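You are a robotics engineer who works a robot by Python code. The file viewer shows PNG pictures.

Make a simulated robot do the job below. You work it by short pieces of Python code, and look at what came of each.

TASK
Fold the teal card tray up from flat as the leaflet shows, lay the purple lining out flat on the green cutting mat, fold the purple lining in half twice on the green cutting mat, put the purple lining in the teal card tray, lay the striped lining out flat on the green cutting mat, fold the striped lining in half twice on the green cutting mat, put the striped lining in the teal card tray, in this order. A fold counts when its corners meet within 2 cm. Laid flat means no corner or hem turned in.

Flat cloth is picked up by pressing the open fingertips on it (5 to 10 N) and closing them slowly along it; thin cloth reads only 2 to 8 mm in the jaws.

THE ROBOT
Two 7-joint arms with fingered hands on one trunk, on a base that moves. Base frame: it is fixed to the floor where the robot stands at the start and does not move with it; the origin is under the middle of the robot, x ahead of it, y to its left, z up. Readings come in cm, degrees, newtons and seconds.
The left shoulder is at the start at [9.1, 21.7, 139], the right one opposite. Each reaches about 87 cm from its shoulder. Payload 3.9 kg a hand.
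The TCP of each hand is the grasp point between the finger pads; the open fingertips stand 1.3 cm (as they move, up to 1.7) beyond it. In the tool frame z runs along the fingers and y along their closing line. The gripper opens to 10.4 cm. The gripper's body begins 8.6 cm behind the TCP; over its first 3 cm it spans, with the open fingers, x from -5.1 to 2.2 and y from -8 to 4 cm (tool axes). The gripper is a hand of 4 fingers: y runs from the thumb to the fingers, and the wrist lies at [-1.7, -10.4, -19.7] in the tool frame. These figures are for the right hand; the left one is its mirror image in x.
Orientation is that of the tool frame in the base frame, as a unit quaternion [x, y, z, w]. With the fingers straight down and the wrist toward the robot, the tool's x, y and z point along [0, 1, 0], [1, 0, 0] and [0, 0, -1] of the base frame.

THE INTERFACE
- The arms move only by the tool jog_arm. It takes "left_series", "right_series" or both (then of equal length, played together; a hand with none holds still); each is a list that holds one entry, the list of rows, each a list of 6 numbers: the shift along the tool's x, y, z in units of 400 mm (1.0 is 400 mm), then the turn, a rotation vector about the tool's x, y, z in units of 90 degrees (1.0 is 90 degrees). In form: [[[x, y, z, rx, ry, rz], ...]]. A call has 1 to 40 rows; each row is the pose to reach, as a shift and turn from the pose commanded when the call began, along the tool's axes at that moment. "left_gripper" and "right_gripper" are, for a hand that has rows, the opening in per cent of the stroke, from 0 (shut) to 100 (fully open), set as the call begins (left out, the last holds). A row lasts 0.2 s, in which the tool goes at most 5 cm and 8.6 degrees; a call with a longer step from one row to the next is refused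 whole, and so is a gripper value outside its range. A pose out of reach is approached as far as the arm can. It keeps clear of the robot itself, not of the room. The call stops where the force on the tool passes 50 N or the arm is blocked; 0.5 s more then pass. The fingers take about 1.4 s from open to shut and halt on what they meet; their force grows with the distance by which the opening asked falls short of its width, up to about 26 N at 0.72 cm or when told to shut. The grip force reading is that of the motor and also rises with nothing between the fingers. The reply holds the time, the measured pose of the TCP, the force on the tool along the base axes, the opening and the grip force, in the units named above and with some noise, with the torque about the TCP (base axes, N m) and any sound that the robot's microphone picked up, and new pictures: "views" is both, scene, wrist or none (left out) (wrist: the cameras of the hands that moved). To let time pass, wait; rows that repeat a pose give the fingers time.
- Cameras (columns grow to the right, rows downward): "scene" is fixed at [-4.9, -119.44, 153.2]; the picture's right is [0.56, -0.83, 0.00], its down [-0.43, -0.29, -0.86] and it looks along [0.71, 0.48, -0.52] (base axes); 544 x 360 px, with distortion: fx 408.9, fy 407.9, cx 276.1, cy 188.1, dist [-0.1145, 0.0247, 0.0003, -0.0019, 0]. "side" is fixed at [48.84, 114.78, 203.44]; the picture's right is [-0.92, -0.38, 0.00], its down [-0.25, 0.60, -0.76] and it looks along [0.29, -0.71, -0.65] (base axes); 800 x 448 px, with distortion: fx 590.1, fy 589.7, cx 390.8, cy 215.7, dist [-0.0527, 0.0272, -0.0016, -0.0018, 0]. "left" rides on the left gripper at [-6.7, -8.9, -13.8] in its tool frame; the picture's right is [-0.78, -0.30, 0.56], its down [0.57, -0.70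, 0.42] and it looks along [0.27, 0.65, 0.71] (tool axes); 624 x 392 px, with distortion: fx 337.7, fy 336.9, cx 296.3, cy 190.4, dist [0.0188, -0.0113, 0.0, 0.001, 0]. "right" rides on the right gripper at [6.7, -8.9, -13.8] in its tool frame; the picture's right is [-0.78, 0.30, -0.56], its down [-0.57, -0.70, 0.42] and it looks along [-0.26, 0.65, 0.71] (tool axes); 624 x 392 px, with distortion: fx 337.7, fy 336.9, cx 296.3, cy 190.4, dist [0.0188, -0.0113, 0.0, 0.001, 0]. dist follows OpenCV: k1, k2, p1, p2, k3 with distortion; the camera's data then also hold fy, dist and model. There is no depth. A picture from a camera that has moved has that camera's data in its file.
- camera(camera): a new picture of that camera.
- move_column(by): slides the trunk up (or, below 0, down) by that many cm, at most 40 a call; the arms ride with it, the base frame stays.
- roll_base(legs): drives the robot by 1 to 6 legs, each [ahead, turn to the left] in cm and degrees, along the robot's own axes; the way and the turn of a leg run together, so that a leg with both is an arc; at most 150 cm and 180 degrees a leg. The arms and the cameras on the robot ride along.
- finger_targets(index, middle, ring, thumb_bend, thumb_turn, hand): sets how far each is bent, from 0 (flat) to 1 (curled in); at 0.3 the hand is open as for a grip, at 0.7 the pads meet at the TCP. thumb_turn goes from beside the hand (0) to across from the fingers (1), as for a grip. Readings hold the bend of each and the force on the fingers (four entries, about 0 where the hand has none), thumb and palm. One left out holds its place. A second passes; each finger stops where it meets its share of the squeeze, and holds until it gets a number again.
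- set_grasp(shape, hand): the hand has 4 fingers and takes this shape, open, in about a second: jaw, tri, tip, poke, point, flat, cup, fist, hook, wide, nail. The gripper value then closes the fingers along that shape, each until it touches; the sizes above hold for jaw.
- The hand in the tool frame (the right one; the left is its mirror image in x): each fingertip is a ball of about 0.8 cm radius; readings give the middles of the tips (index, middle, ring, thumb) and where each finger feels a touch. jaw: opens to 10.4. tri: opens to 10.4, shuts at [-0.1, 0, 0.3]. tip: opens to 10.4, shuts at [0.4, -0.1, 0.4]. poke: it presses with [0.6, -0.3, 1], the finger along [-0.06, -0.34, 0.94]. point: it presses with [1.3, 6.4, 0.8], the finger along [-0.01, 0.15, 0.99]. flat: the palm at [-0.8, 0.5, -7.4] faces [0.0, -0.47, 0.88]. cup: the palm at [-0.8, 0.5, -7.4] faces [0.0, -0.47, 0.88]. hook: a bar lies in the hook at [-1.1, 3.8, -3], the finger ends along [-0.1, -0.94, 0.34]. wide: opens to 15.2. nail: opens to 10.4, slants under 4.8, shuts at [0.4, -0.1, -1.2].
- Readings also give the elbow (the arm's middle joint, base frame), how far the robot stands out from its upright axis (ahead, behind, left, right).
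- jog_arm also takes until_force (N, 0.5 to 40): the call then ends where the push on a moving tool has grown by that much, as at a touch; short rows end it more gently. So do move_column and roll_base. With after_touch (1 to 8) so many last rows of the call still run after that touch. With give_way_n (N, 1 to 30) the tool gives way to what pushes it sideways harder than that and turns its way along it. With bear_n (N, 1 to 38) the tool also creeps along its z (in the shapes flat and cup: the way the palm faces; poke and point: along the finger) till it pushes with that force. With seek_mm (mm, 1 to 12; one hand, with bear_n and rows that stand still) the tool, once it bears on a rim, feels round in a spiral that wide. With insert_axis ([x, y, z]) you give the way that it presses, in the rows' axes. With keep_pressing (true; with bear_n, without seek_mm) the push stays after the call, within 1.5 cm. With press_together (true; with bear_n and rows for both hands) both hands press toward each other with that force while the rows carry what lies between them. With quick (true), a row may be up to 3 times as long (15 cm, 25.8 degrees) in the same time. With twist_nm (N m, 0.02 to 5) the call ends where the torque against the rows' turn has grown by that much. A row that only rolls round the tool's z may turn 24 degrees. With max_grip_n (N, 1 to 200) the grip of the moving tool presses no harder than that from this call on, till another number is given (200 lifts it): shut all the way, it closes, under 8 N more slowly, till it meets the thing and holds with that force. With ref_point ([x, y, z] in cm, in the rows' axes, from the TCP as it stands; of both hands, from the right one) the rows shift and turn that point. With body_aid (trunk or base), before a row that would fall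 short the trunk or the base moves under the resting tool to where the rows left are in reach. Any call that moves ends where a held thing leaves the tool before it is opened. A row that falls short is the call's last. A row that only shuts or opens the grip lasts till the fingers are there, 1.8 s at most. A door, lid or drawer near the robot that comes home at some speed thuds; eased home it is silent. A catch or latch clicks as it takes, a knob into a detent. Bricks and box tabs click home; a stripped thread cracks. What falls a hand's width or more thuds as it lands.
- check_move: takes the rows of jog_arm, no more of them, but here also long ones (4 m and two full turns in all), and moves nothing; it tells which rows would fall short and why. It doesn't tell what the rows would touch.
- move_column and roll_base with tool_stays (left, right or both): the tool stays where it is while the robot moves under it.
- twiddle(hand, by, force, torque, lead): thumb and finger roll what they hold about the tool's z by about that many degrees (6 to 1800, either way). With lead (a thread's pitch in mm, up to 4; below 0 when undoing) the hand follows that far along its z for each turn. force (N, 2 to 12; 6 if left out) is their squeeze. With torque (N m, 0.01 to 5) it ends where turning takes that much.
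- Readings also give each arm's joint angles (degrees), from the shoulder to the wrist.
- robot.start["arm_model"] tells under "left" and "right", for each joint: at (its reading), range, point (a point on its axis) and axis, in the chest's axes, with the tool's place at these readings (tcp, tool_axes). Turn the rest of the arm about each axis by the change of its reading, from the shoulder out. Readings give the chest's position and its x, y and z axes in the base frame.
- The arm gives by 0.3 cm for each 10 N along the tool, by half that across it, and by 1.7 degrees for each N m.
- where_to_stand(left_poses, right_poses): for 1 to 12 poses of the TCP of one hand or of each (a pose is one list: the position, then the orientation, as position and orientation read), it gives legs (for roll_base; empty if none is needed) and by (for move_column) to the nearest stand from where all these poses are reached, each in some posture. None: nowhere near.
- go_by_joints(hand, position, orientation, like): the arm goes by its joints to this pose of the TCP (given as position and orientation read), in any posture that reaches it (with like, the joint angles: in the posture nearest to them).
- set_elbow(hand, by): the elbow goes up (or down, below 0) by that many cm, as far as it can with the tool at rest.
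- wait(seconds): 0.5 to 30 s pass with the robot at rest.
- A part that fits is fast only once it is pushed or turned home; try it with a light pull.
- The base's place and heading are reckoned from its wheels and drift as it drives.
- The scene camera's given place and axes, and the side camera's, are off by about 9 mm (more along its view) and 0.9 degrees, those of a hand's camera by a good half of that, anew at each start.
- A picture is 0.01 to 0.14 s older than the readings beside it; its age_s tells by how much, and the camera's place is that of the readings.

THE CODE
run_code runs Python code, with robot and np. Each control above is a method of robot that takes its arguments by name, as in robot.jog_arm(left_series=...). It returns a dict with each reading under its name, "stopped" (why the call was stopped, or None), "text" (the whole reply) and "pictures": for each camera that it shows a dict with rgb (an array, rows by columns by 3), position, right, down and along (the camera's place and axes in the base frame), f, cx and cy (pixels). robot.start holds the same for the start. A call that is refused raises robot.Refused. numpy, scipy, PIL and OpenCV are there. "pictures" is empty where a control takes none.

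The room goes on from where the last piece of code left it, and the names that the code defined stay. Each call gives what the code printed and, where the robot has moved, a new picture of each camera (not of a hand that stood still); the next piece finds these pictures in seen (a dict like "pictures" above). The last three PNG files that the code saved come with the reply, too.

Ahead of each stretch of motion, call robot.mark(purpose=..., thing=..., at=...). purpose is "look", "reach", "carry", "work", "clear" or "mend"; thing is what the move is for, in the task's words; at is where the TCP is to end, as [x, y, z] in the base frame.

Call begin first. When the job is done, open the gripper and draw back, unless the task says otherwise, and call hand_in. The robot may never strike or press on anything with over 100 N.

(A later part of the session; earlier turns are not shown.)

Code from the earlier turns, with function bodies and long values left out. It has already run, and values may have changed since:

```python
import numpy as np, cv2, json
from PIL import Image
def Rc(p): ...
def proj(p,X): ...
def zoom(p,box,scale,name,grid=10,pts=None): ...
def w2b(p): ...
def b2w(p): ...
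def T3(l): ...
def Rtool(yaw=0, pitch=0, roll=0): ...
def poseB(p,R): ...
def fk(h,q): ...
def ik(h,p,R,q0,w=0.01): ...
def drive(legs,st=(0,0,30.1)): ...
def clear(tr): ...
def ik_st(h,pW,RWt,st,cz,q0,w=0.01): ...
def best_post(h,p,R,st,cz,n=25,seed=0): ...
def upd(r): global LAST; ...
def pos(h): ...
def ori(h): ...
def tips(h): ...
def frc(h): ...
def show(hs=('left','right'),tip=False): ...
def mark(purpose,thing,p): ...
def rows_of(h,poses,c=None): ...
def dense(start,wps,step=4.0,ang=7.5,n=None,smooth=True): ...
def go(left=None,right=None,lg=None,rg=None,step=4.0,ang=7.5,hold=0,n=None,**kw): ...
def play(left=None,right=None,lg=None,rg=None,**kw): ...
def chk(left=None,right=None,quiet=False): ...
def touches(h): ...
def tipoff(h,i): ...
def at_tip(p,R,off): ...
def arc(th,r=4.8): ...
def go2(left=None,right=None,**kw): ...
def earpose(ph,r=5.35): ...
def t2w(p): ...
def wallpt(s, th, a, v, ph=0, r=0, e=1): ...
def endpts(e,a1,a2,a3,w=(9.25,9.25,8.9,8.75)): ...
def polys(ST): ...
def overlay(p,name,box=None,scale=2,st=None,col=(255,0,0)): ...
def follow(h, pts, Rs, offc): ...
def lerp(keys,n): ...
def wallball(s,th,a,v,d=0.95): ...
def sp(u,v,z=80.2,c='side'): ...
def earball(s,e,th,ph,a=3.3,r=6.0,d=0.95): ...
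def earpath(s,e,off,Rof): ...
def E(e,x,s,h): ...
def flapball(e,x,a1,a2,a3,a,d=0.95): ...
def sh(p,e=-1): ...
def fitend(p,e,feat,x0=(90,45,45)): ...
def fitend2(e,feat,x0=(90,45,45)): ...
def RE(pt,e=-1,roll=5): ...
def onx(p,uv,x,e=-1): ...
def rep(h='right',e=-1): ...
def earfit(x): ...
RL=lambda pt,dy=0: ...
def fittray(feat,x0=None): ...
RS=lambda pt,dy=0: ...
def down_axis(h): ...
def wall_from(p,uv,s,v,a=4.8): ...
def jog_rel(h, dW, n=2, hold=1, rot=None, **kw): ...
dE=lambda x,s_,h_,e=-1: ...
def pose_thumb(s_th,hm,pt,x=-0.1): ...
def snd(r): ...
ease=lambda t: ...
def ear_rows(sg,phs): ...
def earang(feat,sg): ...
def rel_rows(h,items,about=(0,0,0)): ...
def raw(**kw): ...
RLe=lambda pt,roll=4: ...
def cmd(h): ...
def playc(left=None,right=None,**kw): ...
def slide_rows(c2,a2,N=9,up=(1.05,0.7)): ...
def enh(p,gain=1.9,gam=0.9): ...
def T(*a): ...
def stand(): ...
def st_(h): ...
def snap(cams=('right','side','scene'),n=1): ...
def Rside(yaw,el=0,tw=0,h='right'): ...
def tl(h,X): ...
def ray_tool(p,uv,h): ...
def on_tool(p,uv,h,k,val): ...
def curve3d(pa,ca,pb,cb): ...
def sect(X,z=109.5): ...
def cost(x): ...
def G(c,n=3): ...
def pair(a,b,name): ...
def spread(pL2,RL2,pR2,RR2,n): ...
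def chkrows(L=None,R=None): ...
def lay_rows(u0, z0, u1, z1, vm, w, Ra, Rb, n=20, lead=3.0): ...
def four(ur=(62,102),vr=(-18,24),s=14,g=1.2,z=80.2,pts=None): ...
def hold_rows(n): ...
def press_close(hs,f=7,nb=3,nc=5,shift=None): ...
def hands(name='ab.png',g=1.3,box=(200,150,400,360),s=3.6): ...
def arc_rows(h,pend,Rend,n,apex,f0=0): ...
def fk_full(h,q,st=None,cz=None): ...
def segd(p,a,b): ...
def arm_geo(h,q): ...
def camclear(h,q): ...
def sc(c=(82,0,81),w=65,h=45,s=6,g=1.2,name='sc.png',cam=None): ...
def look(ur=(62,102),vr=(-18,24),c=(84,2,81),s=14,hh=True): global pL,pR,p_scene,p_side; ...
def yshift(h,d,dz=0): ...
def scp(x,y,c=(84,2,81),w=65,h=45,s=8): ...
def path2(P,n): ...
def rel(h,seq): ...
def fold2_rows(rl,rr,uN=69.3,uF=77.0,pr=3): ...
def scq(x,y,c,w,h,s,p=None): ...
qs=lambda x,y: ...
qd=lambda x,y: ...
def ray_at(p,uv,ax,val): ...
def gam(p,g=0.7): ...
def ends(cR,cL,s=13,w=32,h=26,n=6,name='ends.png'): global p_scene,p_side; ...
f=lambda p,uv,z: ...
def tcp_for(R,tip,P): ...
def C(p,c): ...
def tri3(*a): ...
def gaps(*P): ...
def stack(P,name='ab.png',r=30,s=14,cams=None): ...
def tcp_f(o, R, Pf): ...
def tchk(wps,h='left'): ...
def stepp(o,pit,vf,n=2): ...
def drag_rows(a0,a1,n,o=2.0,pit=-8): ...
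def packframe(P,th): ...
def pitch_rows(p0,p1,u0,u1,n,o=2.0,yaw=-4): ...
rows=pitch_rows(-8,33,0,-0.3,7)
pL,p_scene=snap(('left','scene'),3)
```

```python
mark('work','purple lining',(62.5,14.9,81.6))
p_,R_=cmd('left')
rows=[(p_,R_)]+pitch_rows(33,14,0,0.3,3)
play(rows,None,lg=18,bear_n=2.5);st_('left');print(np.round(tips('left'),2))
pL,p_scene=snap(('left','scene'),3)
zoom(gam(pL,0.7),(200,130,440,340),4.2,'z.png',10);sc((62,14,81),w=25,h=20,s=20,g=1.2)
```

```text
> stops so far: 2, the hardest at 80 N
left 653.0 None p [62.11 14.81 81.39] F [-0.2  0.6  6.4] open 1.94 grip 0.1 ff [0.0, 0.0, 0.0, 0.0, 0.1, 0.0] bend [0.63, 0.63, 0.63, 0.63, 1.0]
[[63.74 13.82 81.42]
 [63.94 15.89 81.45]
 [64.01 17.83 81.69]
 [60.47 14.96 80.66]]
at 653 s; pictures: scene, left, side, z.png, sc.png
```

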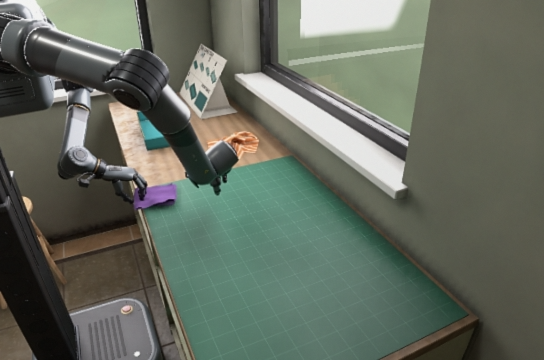

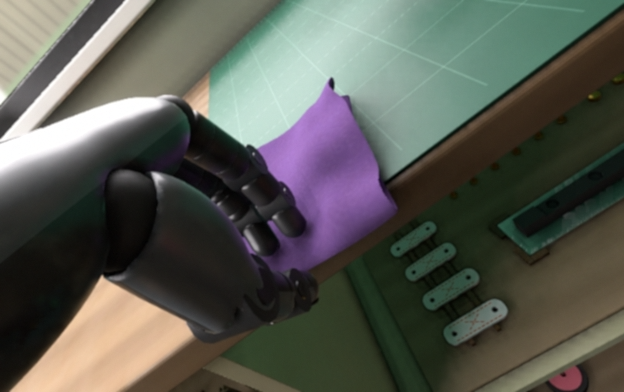

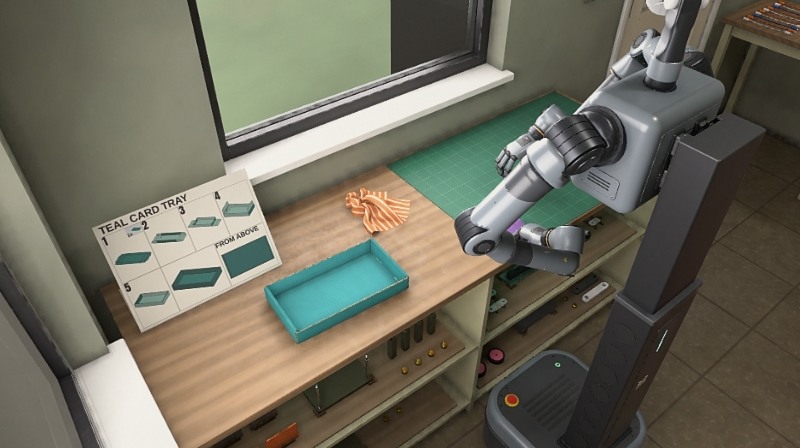

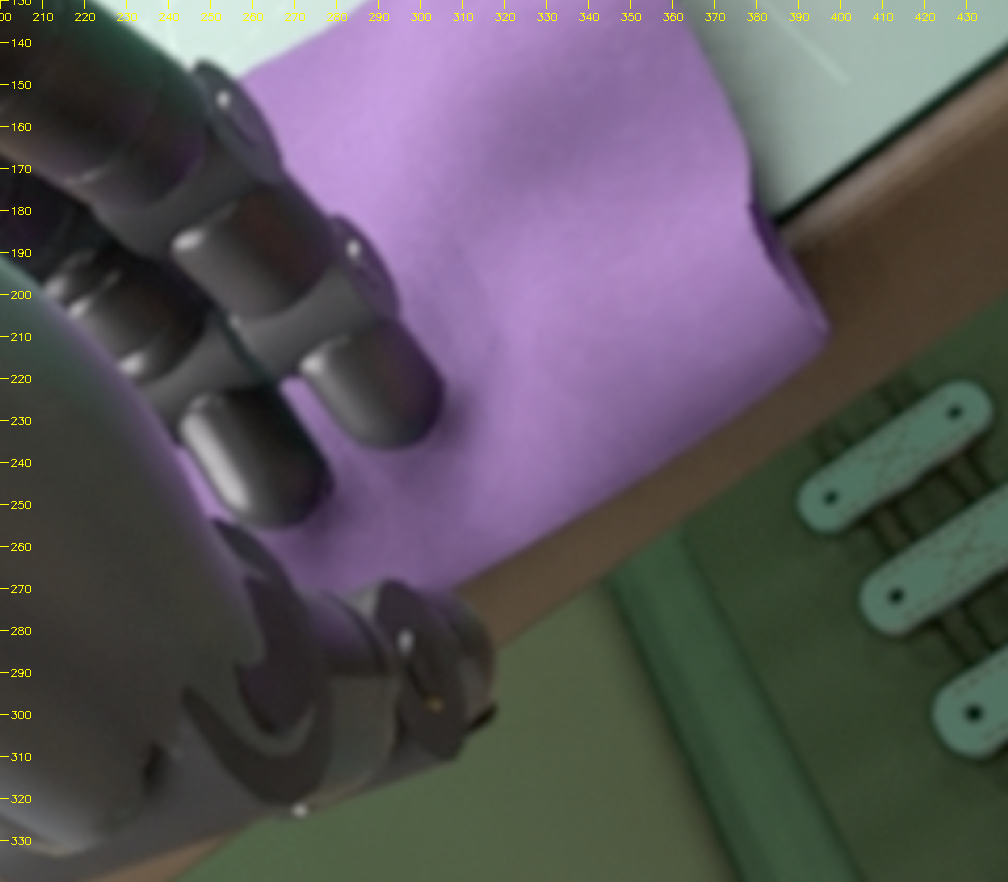

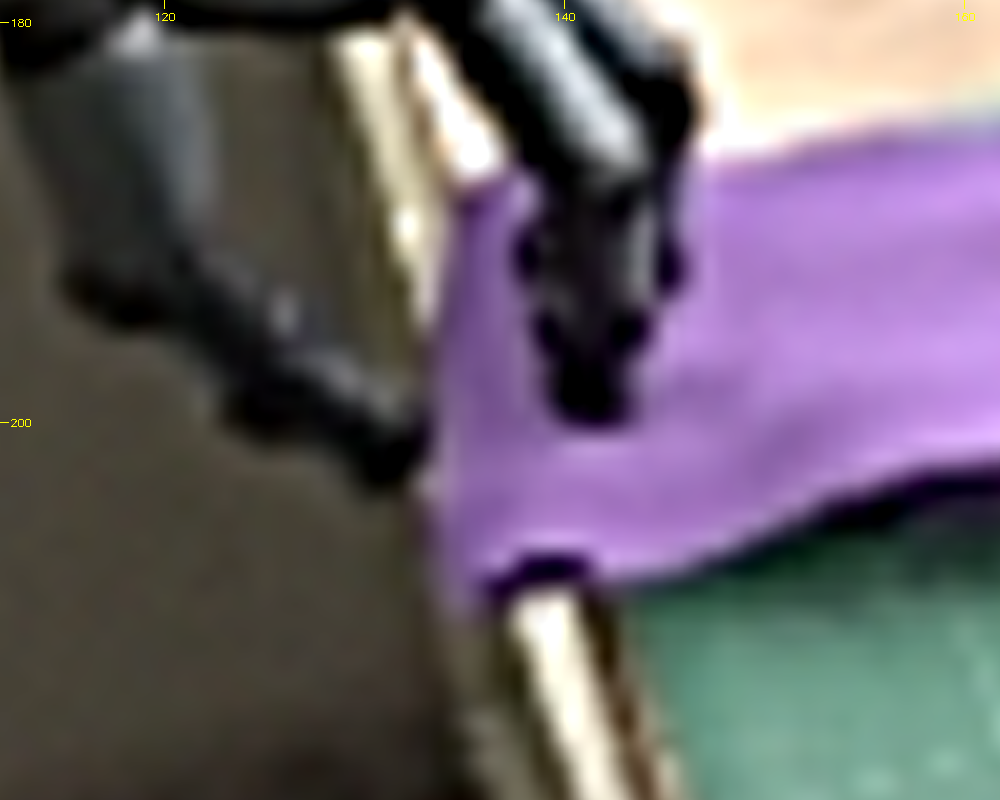

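```python
pL=G('left',6)
for uv in ((306,271),(330,258),(397,209)):
    for u in (61.0,61.5,62.0):
        P=ray_at(pL,uv,0,u);print(uv,P,np.round(proj(p_scene,w2b(P)).ravel(),1))
print(np.round(proj(p_scene,w2b(tips('left'))),1),np.round(proj(pL,w2b(tips('left'))),1))
zoom(enh(pL,1.9),(250,220,350,320),10,'z.png',10)
```

```text
(306, 271) [61.  14.5 80.6] [133.7 199.9]
(306, 271) [61.5 14.7 80.1] [135.4 200.5]
(306, 271) [62.  15.  79.5] [137.1 201.2]
(330, 258) [61.  13.2 80.3] [134.5 202.6]
(330, 258) [61.5 13.3 79.8] [136.3 203.3]
(330, 258) [62.  13.5 79.3] [138.  203.9]
(397, 209) [61.   9.2 80.3] [136.6 208.8]
(397, 209) [61.5  9.2 79.8] [138.5 209.7]
(397, 209) [62.   9.2 79.3] [140.3 210.6]
[[141.9 196.8]
 [141.4 193.6]
 [140.5 190.2]
 [131.8 199.4]] [[293.9 220. ]
 [264.6 239.6]
 [236.1 256.6]
 [299.6 283.7]]
at 653 s; pictures: z.png
```

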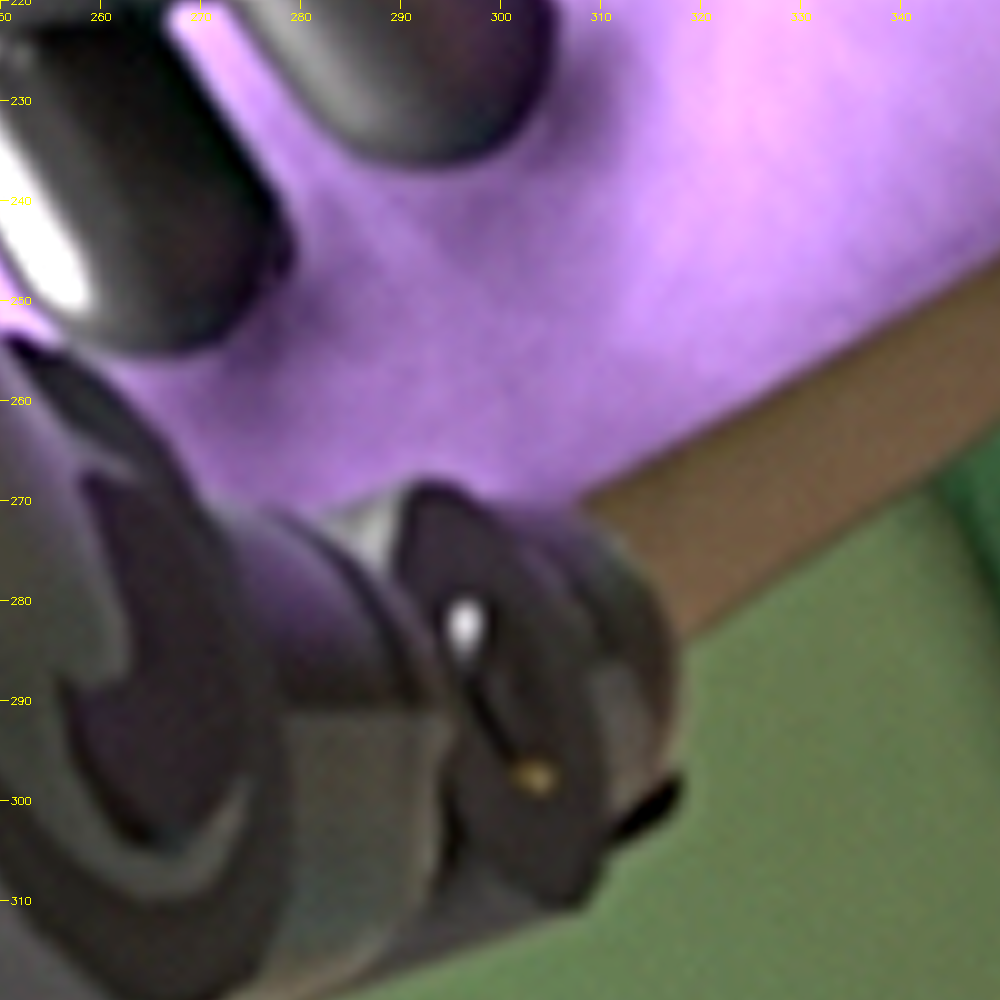

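```python
mark('mend','purple lining',(62,14.9,80.4))
p_,R_=cmd('left');print(p_,pos('left'))
p0_=pos('left')
test=pitch_rows(14,45,0,-0.3,5,o=1.9);print(chkrows(test))
r=upd(robot.finger_targets(thumb_bend=0.46,hand='left'))
play([(p0_+np.array([0.1,0,0.6]),R_),(p0_+np.array([0.9,-0.05,0.7]),R_),(p0_+np.array([1.3,-0.1,0.4]),R_),(p0_+np.array([1.3,-0.1,-0.08]),R_),(p0_+np.array([1.3,-0.1,-0.1]),R_)],None);st_('left');print(np.round(tips('left'),2))
```

```text
[62.13622419 14.79514462 81.20268114] [62.1103678  14.80551963 81.39      ]
True
  > stops so far: 2, the hardest at 80 N
left 655.0 None p [63.49 14.89 81.21] F [-0.1  0.2  5.3] open 4.26 grip 0.0 ff [0.1, 0.1, 0.0, 0.0, 0.0, 0.0] bend [0.63, 0.62, 0.63, 0.49, 1.0]
[[65.11 13.91 81.23]
 [65.37 15.85 81.23]
 [65.38 17.92 81.51]
 [59.77 15.57 80.03]]
at 655 s; pictures: scene, left, side
```

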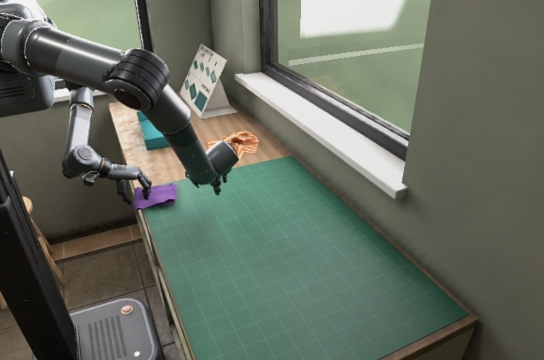

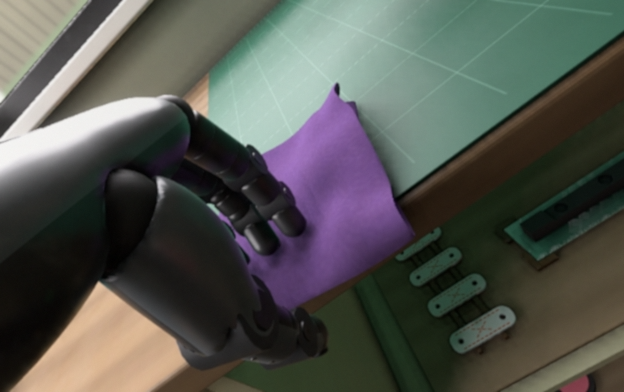

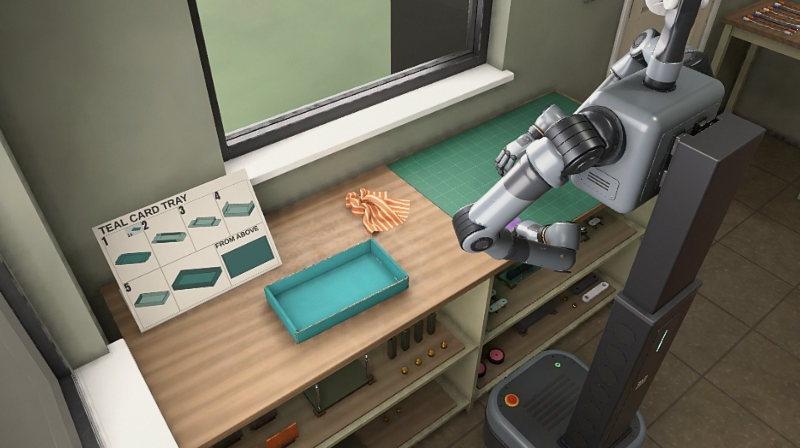

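```python
rows=pitch_rows(14,45,0,-1.55,6,o=1.9)
play(rows,None,bear_n=3.5);st_('left');print(np.round(tips('left'),2))
pL,p_scene=snap(('left','scene'),3)
zoom(gam(pL,0.7),(200,130,440,340),4.2,'z.png',10);sc((62,14,81),w=25,h=20,s=20,g=1.2)
```

```text
> stops so far: 2, the hardest at 80 N
left 656.7 None p [62.33 14.83 80.2 ] F [ 0.9 -0.6  1.5] open 4.37 grip 0.0 ff [0.0, 0.0, 0.0, 0.0, 0.0, 0.0] bend [0.62, 0.6, 0.63, 0.49, 1.0]
[[63.84 13.97 81.24]
 [64.13 15.8  81.25]
 [63.83 17.89 81.32]
 [59.78 15.43 77.23]]
at 657 s; pictures: scene, left, side, z.png, sc.png
```

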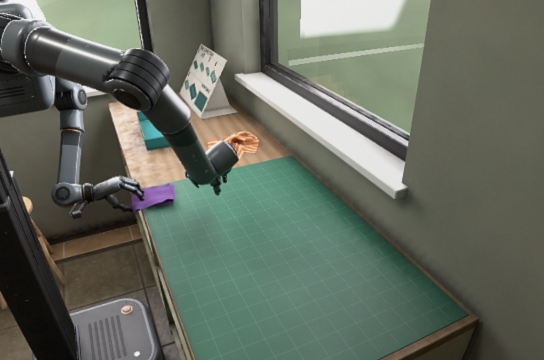

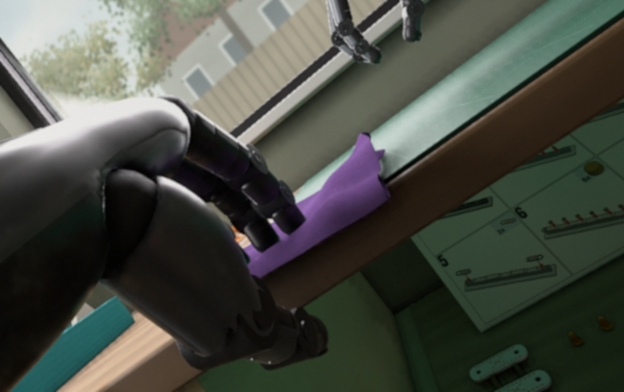

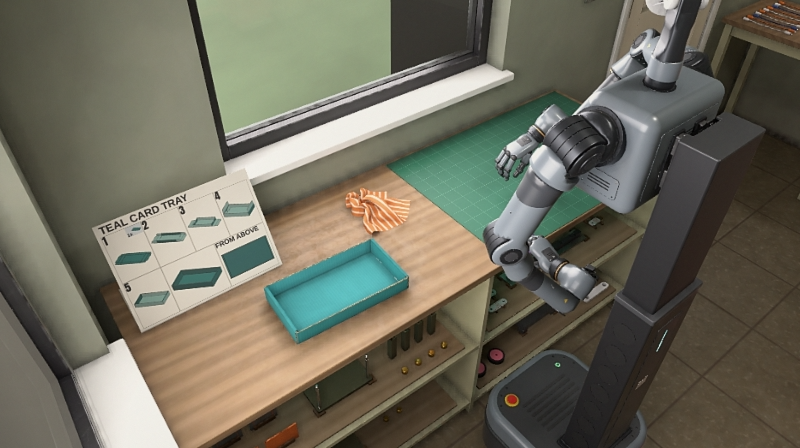

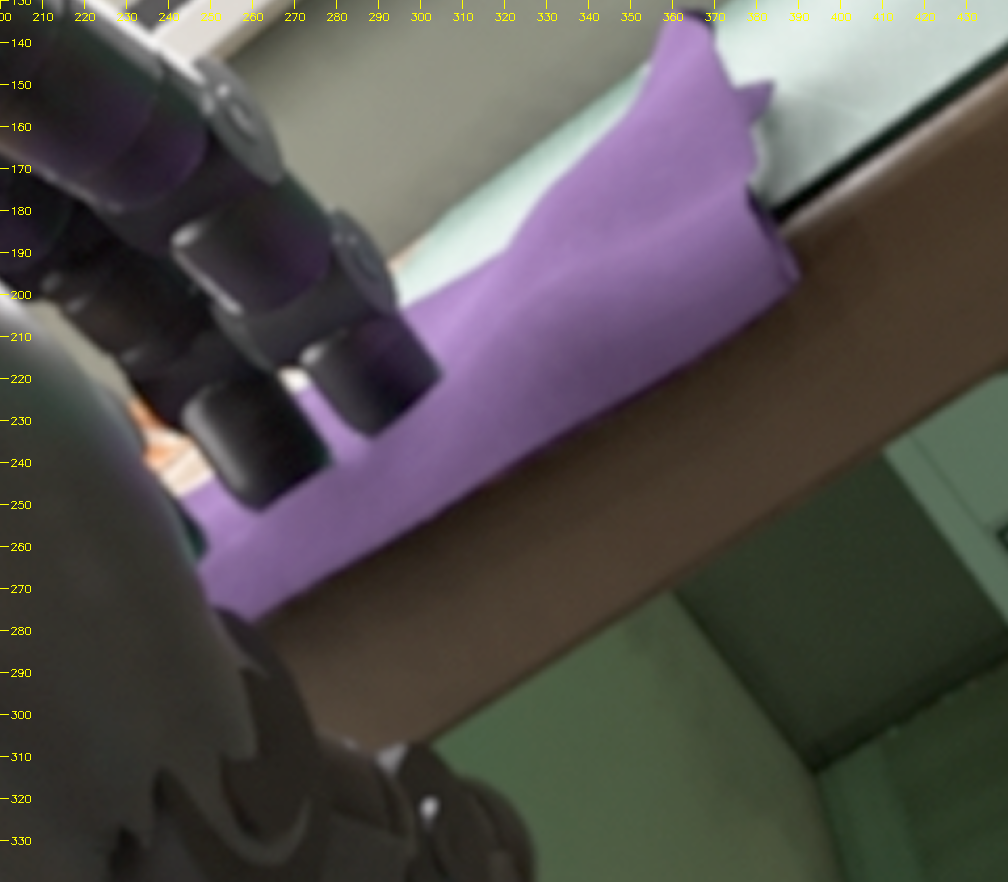

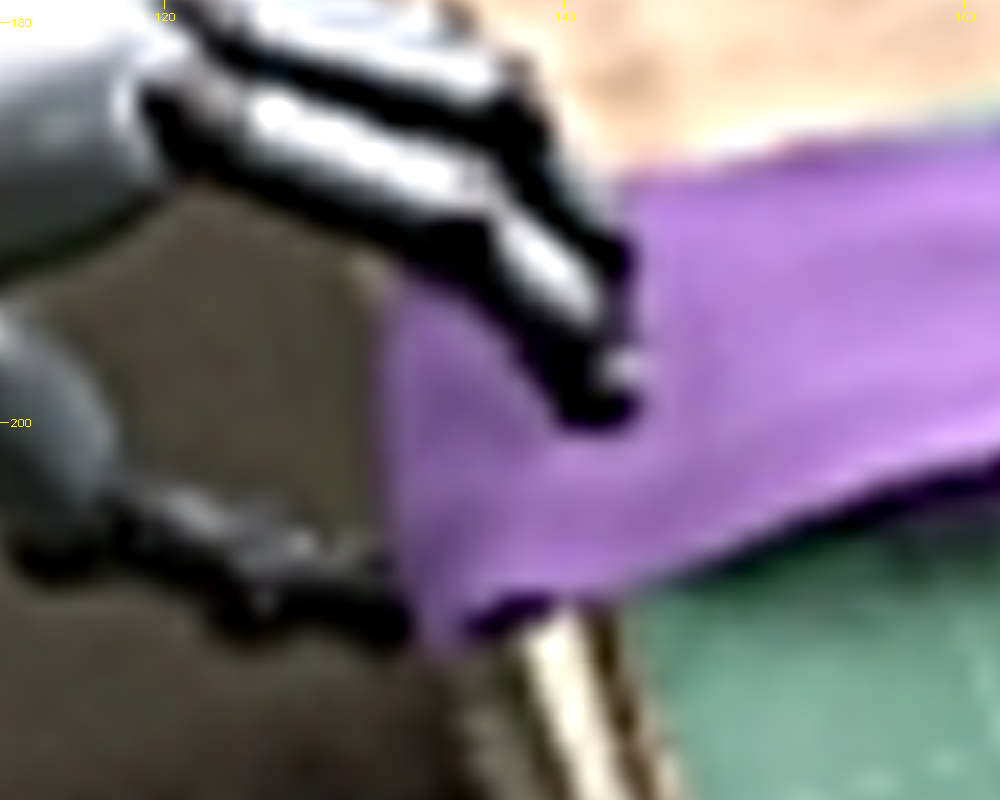

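```python
mark('work','purple lining',(62.5,14.9,81.3))
p_,R_=cmd('left')
rows=[(p_,R_)]+pitch_rows(45,20,0,0.1,4,o=1.9)
play(rows,None,lg=17,bear_n=2.5);st_('left');print(np.round(tips('left'),2))
pL,p_scene=snap(('left','scene'),3)
zoom(gam(pL,0.7),(200,130,440,340),4.2,'z.png',10);sc((62,14,81),w=25,h=20,s=20,g=1.2)
```

```text
> stops so far: 2, the hardest at 80 N
left 659.3 None p [62.24 14.74 81.08] F [ 2.9 -0.2 10.1] open 1.9 grip 0.1 ff [0.0, 0.1, 0.0, 0.0, 0.0, 0.1] bend [0.64, 0.62, 0.63, 0.63, 1.0]
[[63.79 13.84 81.23]
 [64.16 15.72 81.37]
 [63.99 17.74 81.67]
 [60.61 14.76 80.22]]
at 659 s; pictures: scene, left, side, z.png, sc.png
```

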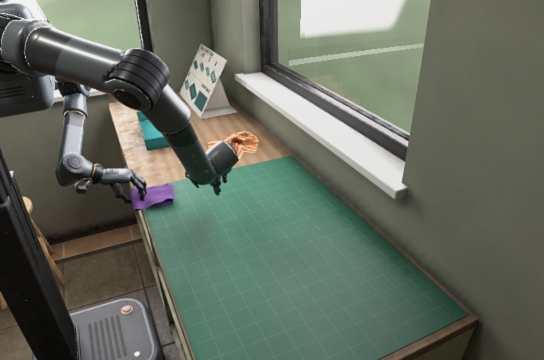

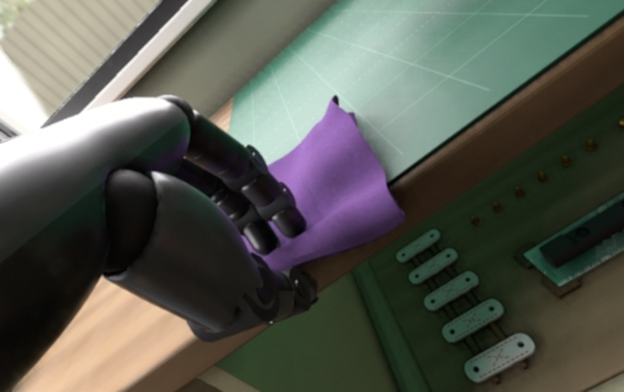

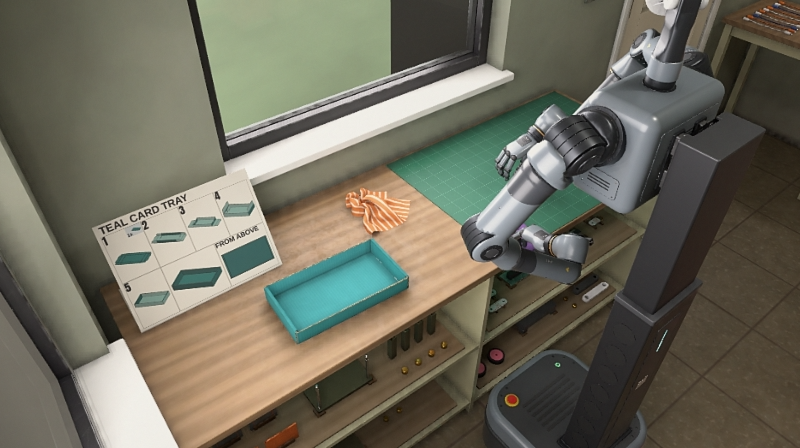

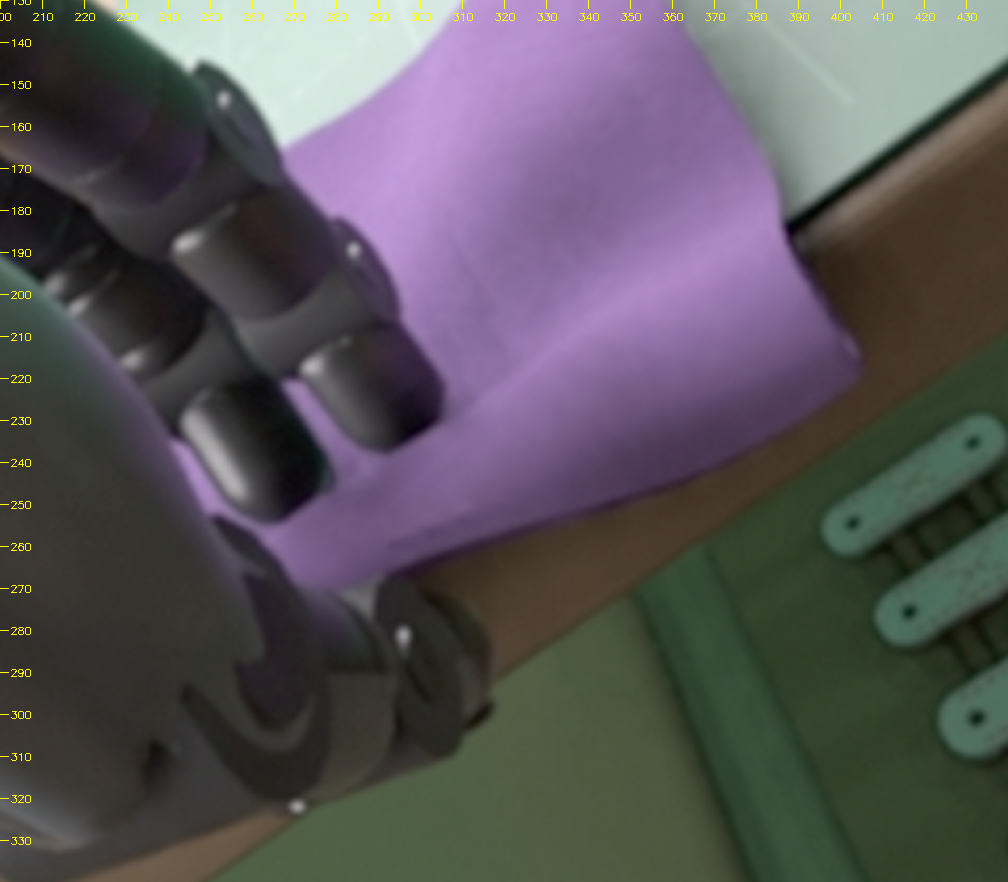

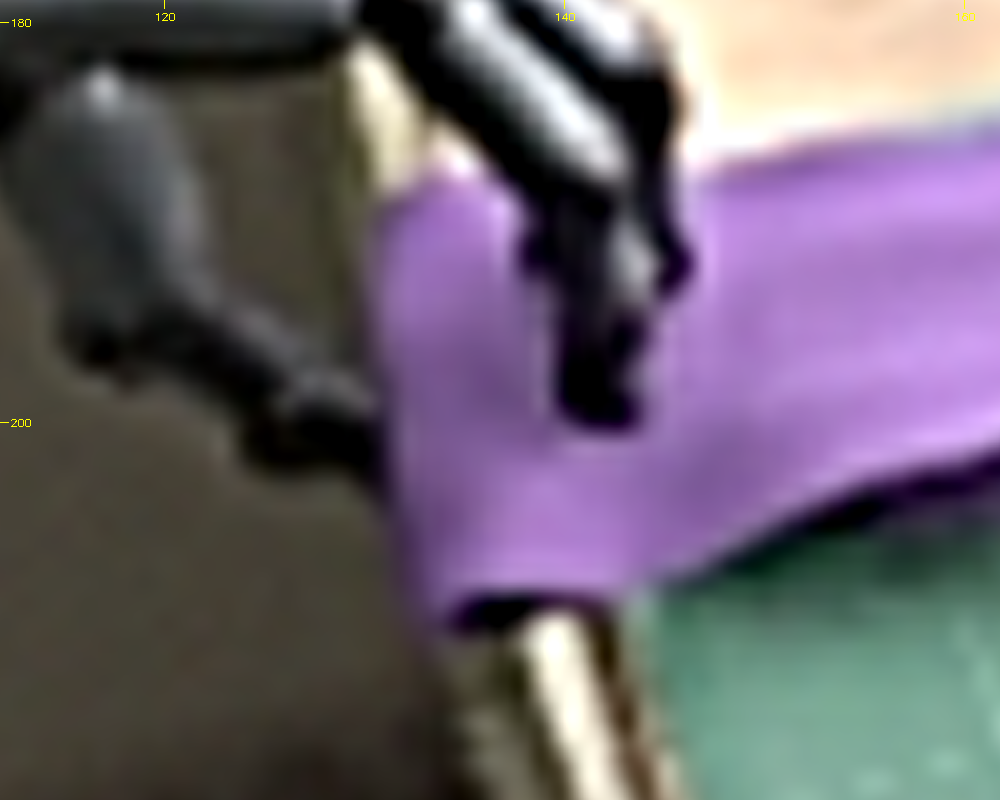

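```python
p0_=pos('left');print(cmd('left')[0],p0_)
rows=[(p0_+np.array([0.15,0,0.25]),Rtool(-4,15,0)),(p0_+np.array([0.3,0,0.5]),Rtool(-4,11,0))]
rows+=[rows[-1]]*2
play(rows,None,lg=0);st_('left');print(np.round(tips('left'),2))
pL,p_scene=snap(('left','scene'),3)
zoom(gam(pL,0.7),(200,130,440,340),4.2,'z.png',10);sc((62,14,81),w=25,h=20,s=20,g=1.2)
```

```text
[62.24070004 14.74209338 80.80946388] [62.2397612  14.74182232 81.08      ]
  > stops so far: 2, the hardest at 80 N
left 660.5 None p [62.41 14.81 81.6 ] F [-0.2 -0.2  3. ] open 0.01 grip 18.8 ff [0.0, 0.0, 0.1, 0.0, 0.0, 0.0] bend [0.66, 0.62, 0.71, 0.7, 1.0]
[[63.47 13.97 81.28]
 [64.35 15.79 81.57]
 [62.86 17.76 81.56]
 [61.67 14.97 81.05]]
at 661 s; pictures: scene, left, side, z.png, sc.png
```

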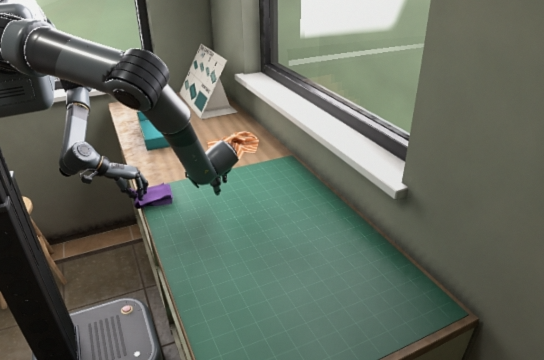

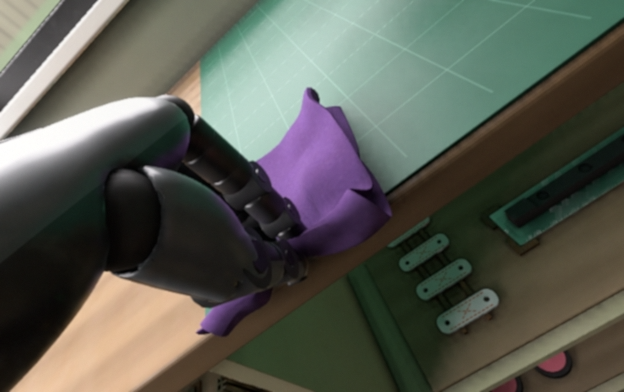

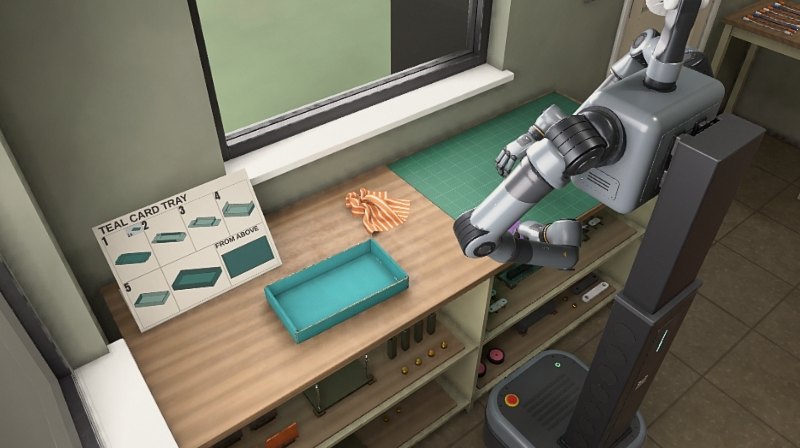

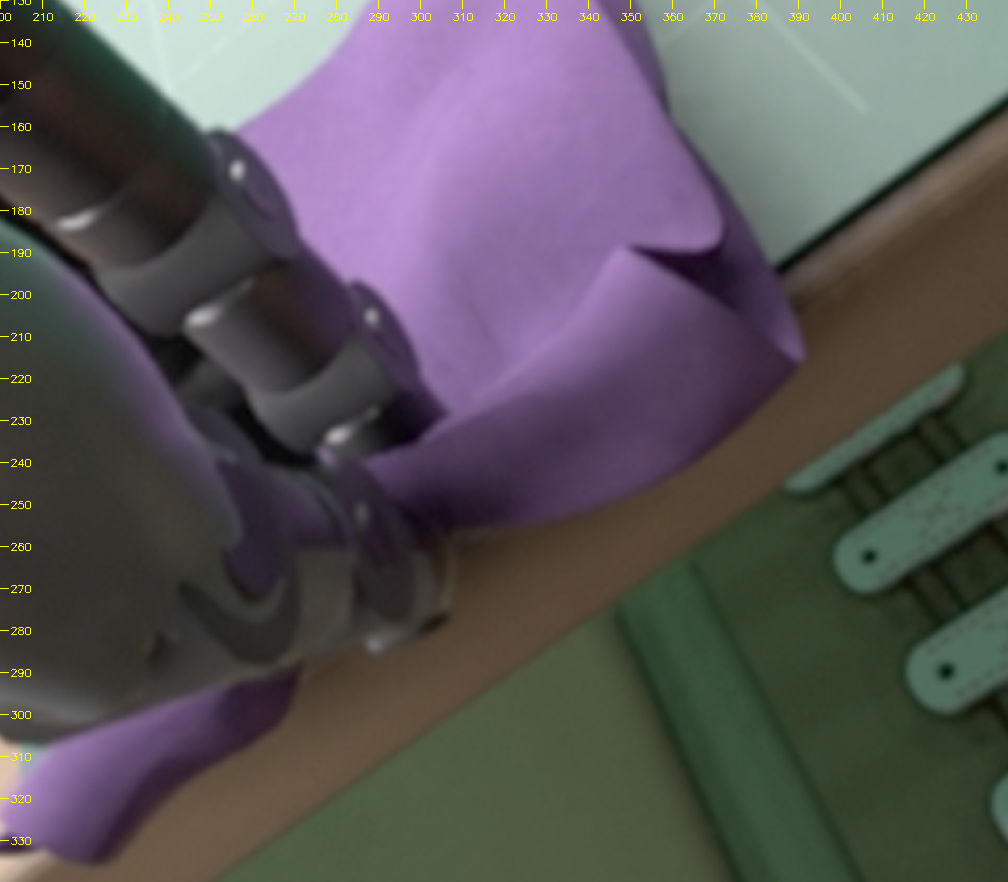

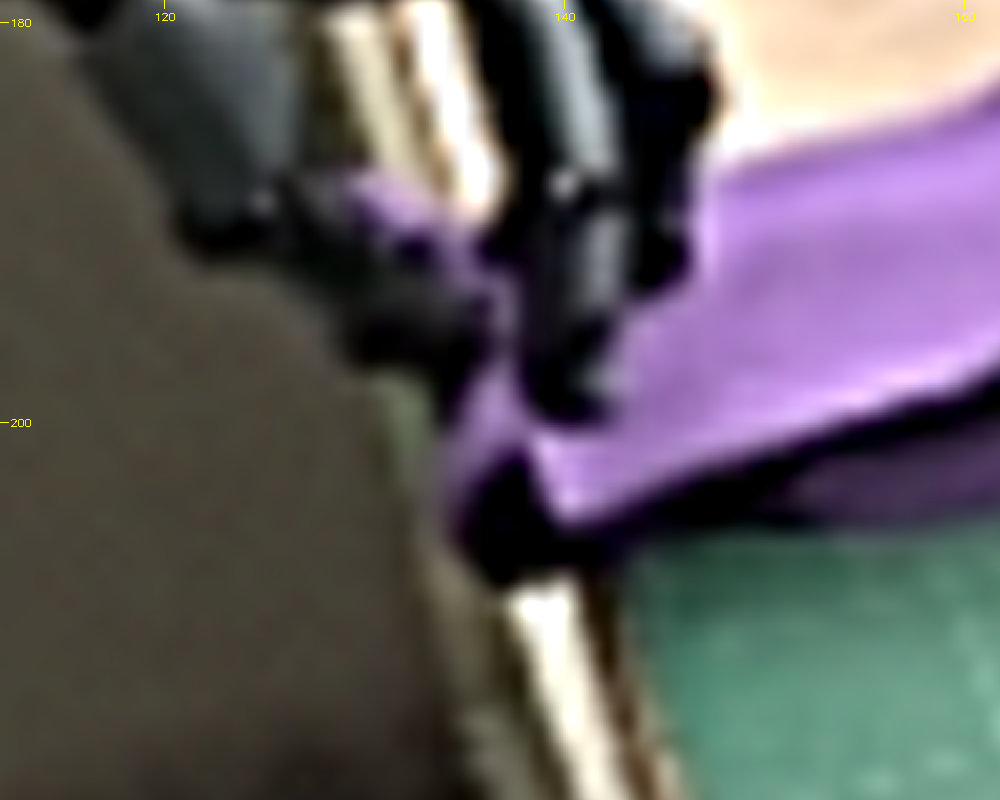

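```python
pL,pR,p_side,p_scene=snap(('left','right','side','scene'),5)
four((55,87),(-2,28),16)
zoom(gam(pR,0.75),(0,0,220,130),5,'z2.png',10)
sc((68,14,81),w=32,h=22,s=16,g=1.0)
```

```text
at 661 s; pictures: four.png, z2.png, sc.png
```

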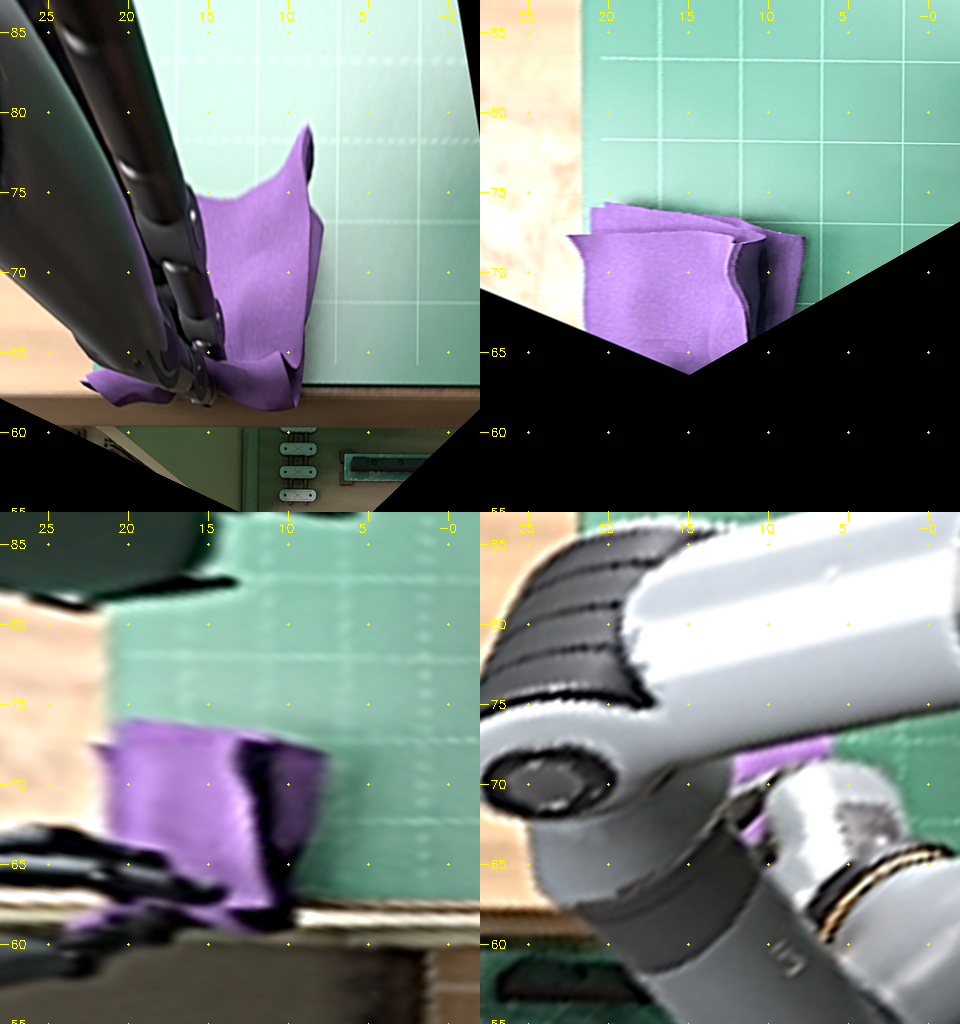

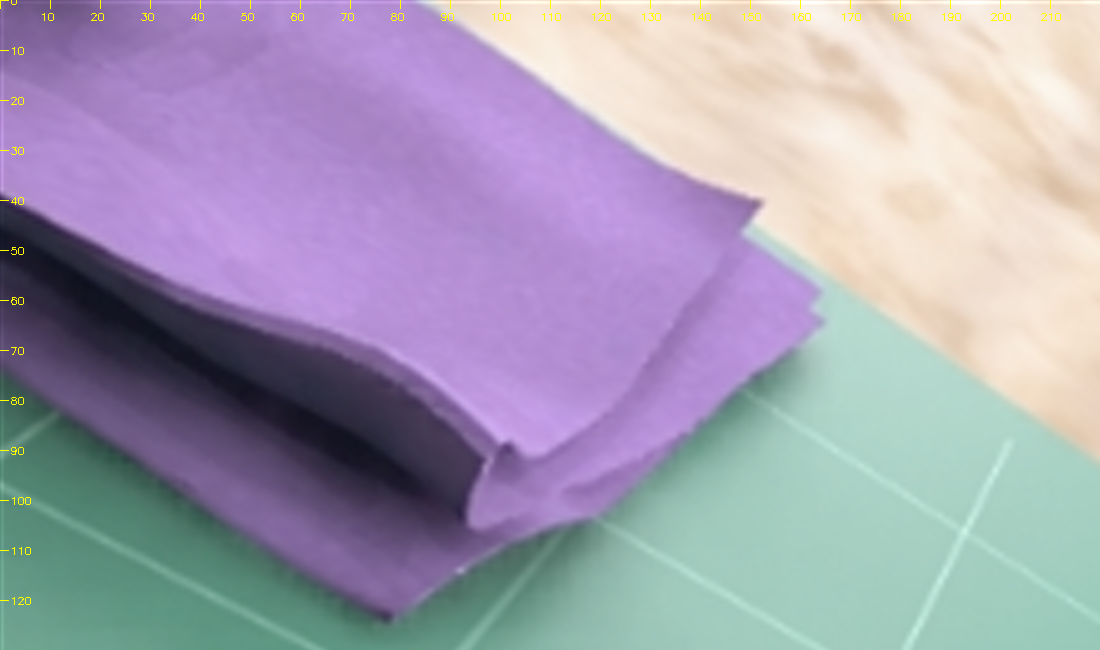

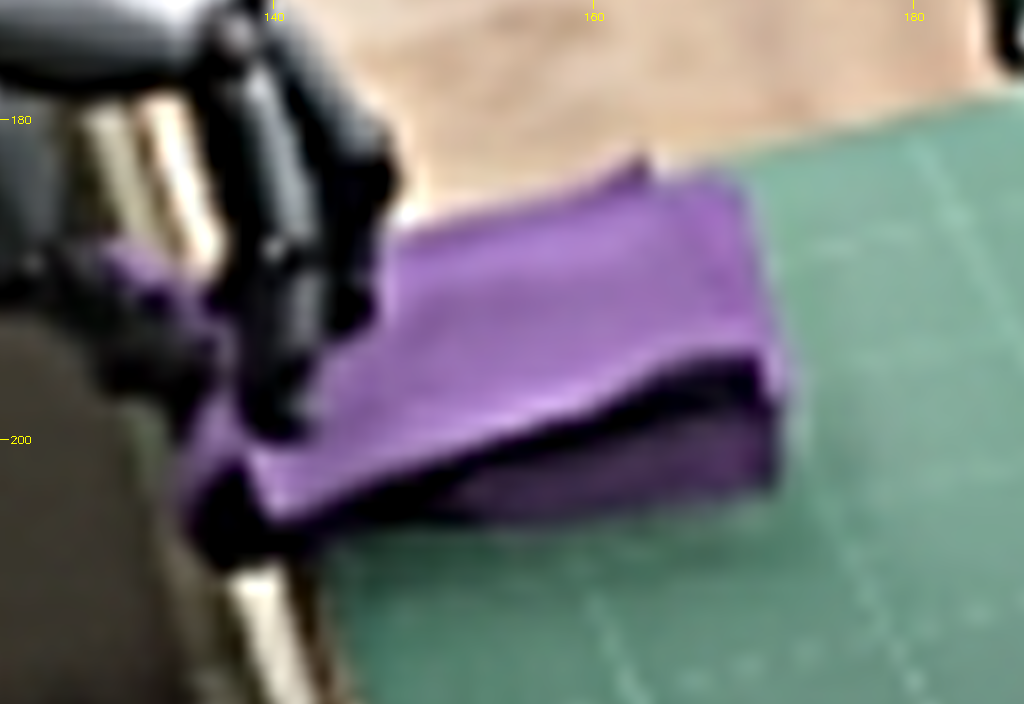

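```python
mark('carry','purple lining',(73,15.5,97))
go2(left=[((64,14.8,84),Rtool(-4,10,0)),((68,15,89.5),Rtool(-4,6,0)),((72,15.3,94),Rtool(-4,2,0)),((73.5,15.5,97.5),Rtool(-4,0,0))],step=2.0);st_('left');print(np.round(tips('left'),2))
pL,pR,p_side,p_scene=snap(('left','right','side','scene'),4)
sc((73,15,91),w=32,h=36,s=12,g=1.0)
Image.fromarray(np.vstack([gam(pL)['rgb'],gam(pR)['rgb']])).save('lr.png')
```

```text
> stops so far: 2, the hardest at 80 N
left 663.5 None p [73.43 15.51 97.54] F [-0.4 -0.  -0.7] open 0.01 grip 26.4 ff [0.1, 0.0, 0.0, 0.0, 0.1, 0.0] bend [0.66, 0.65, 0.71, 0.7, 1.0]
[[74.25 14.81 97.1 ]
 [74.99 16.49 97.24]
 [74.14 18.52 97.55]
 [73.11 15.65 97.25]]
at 665 s; pictures: scene, left, side, sc.png, lr.png
```

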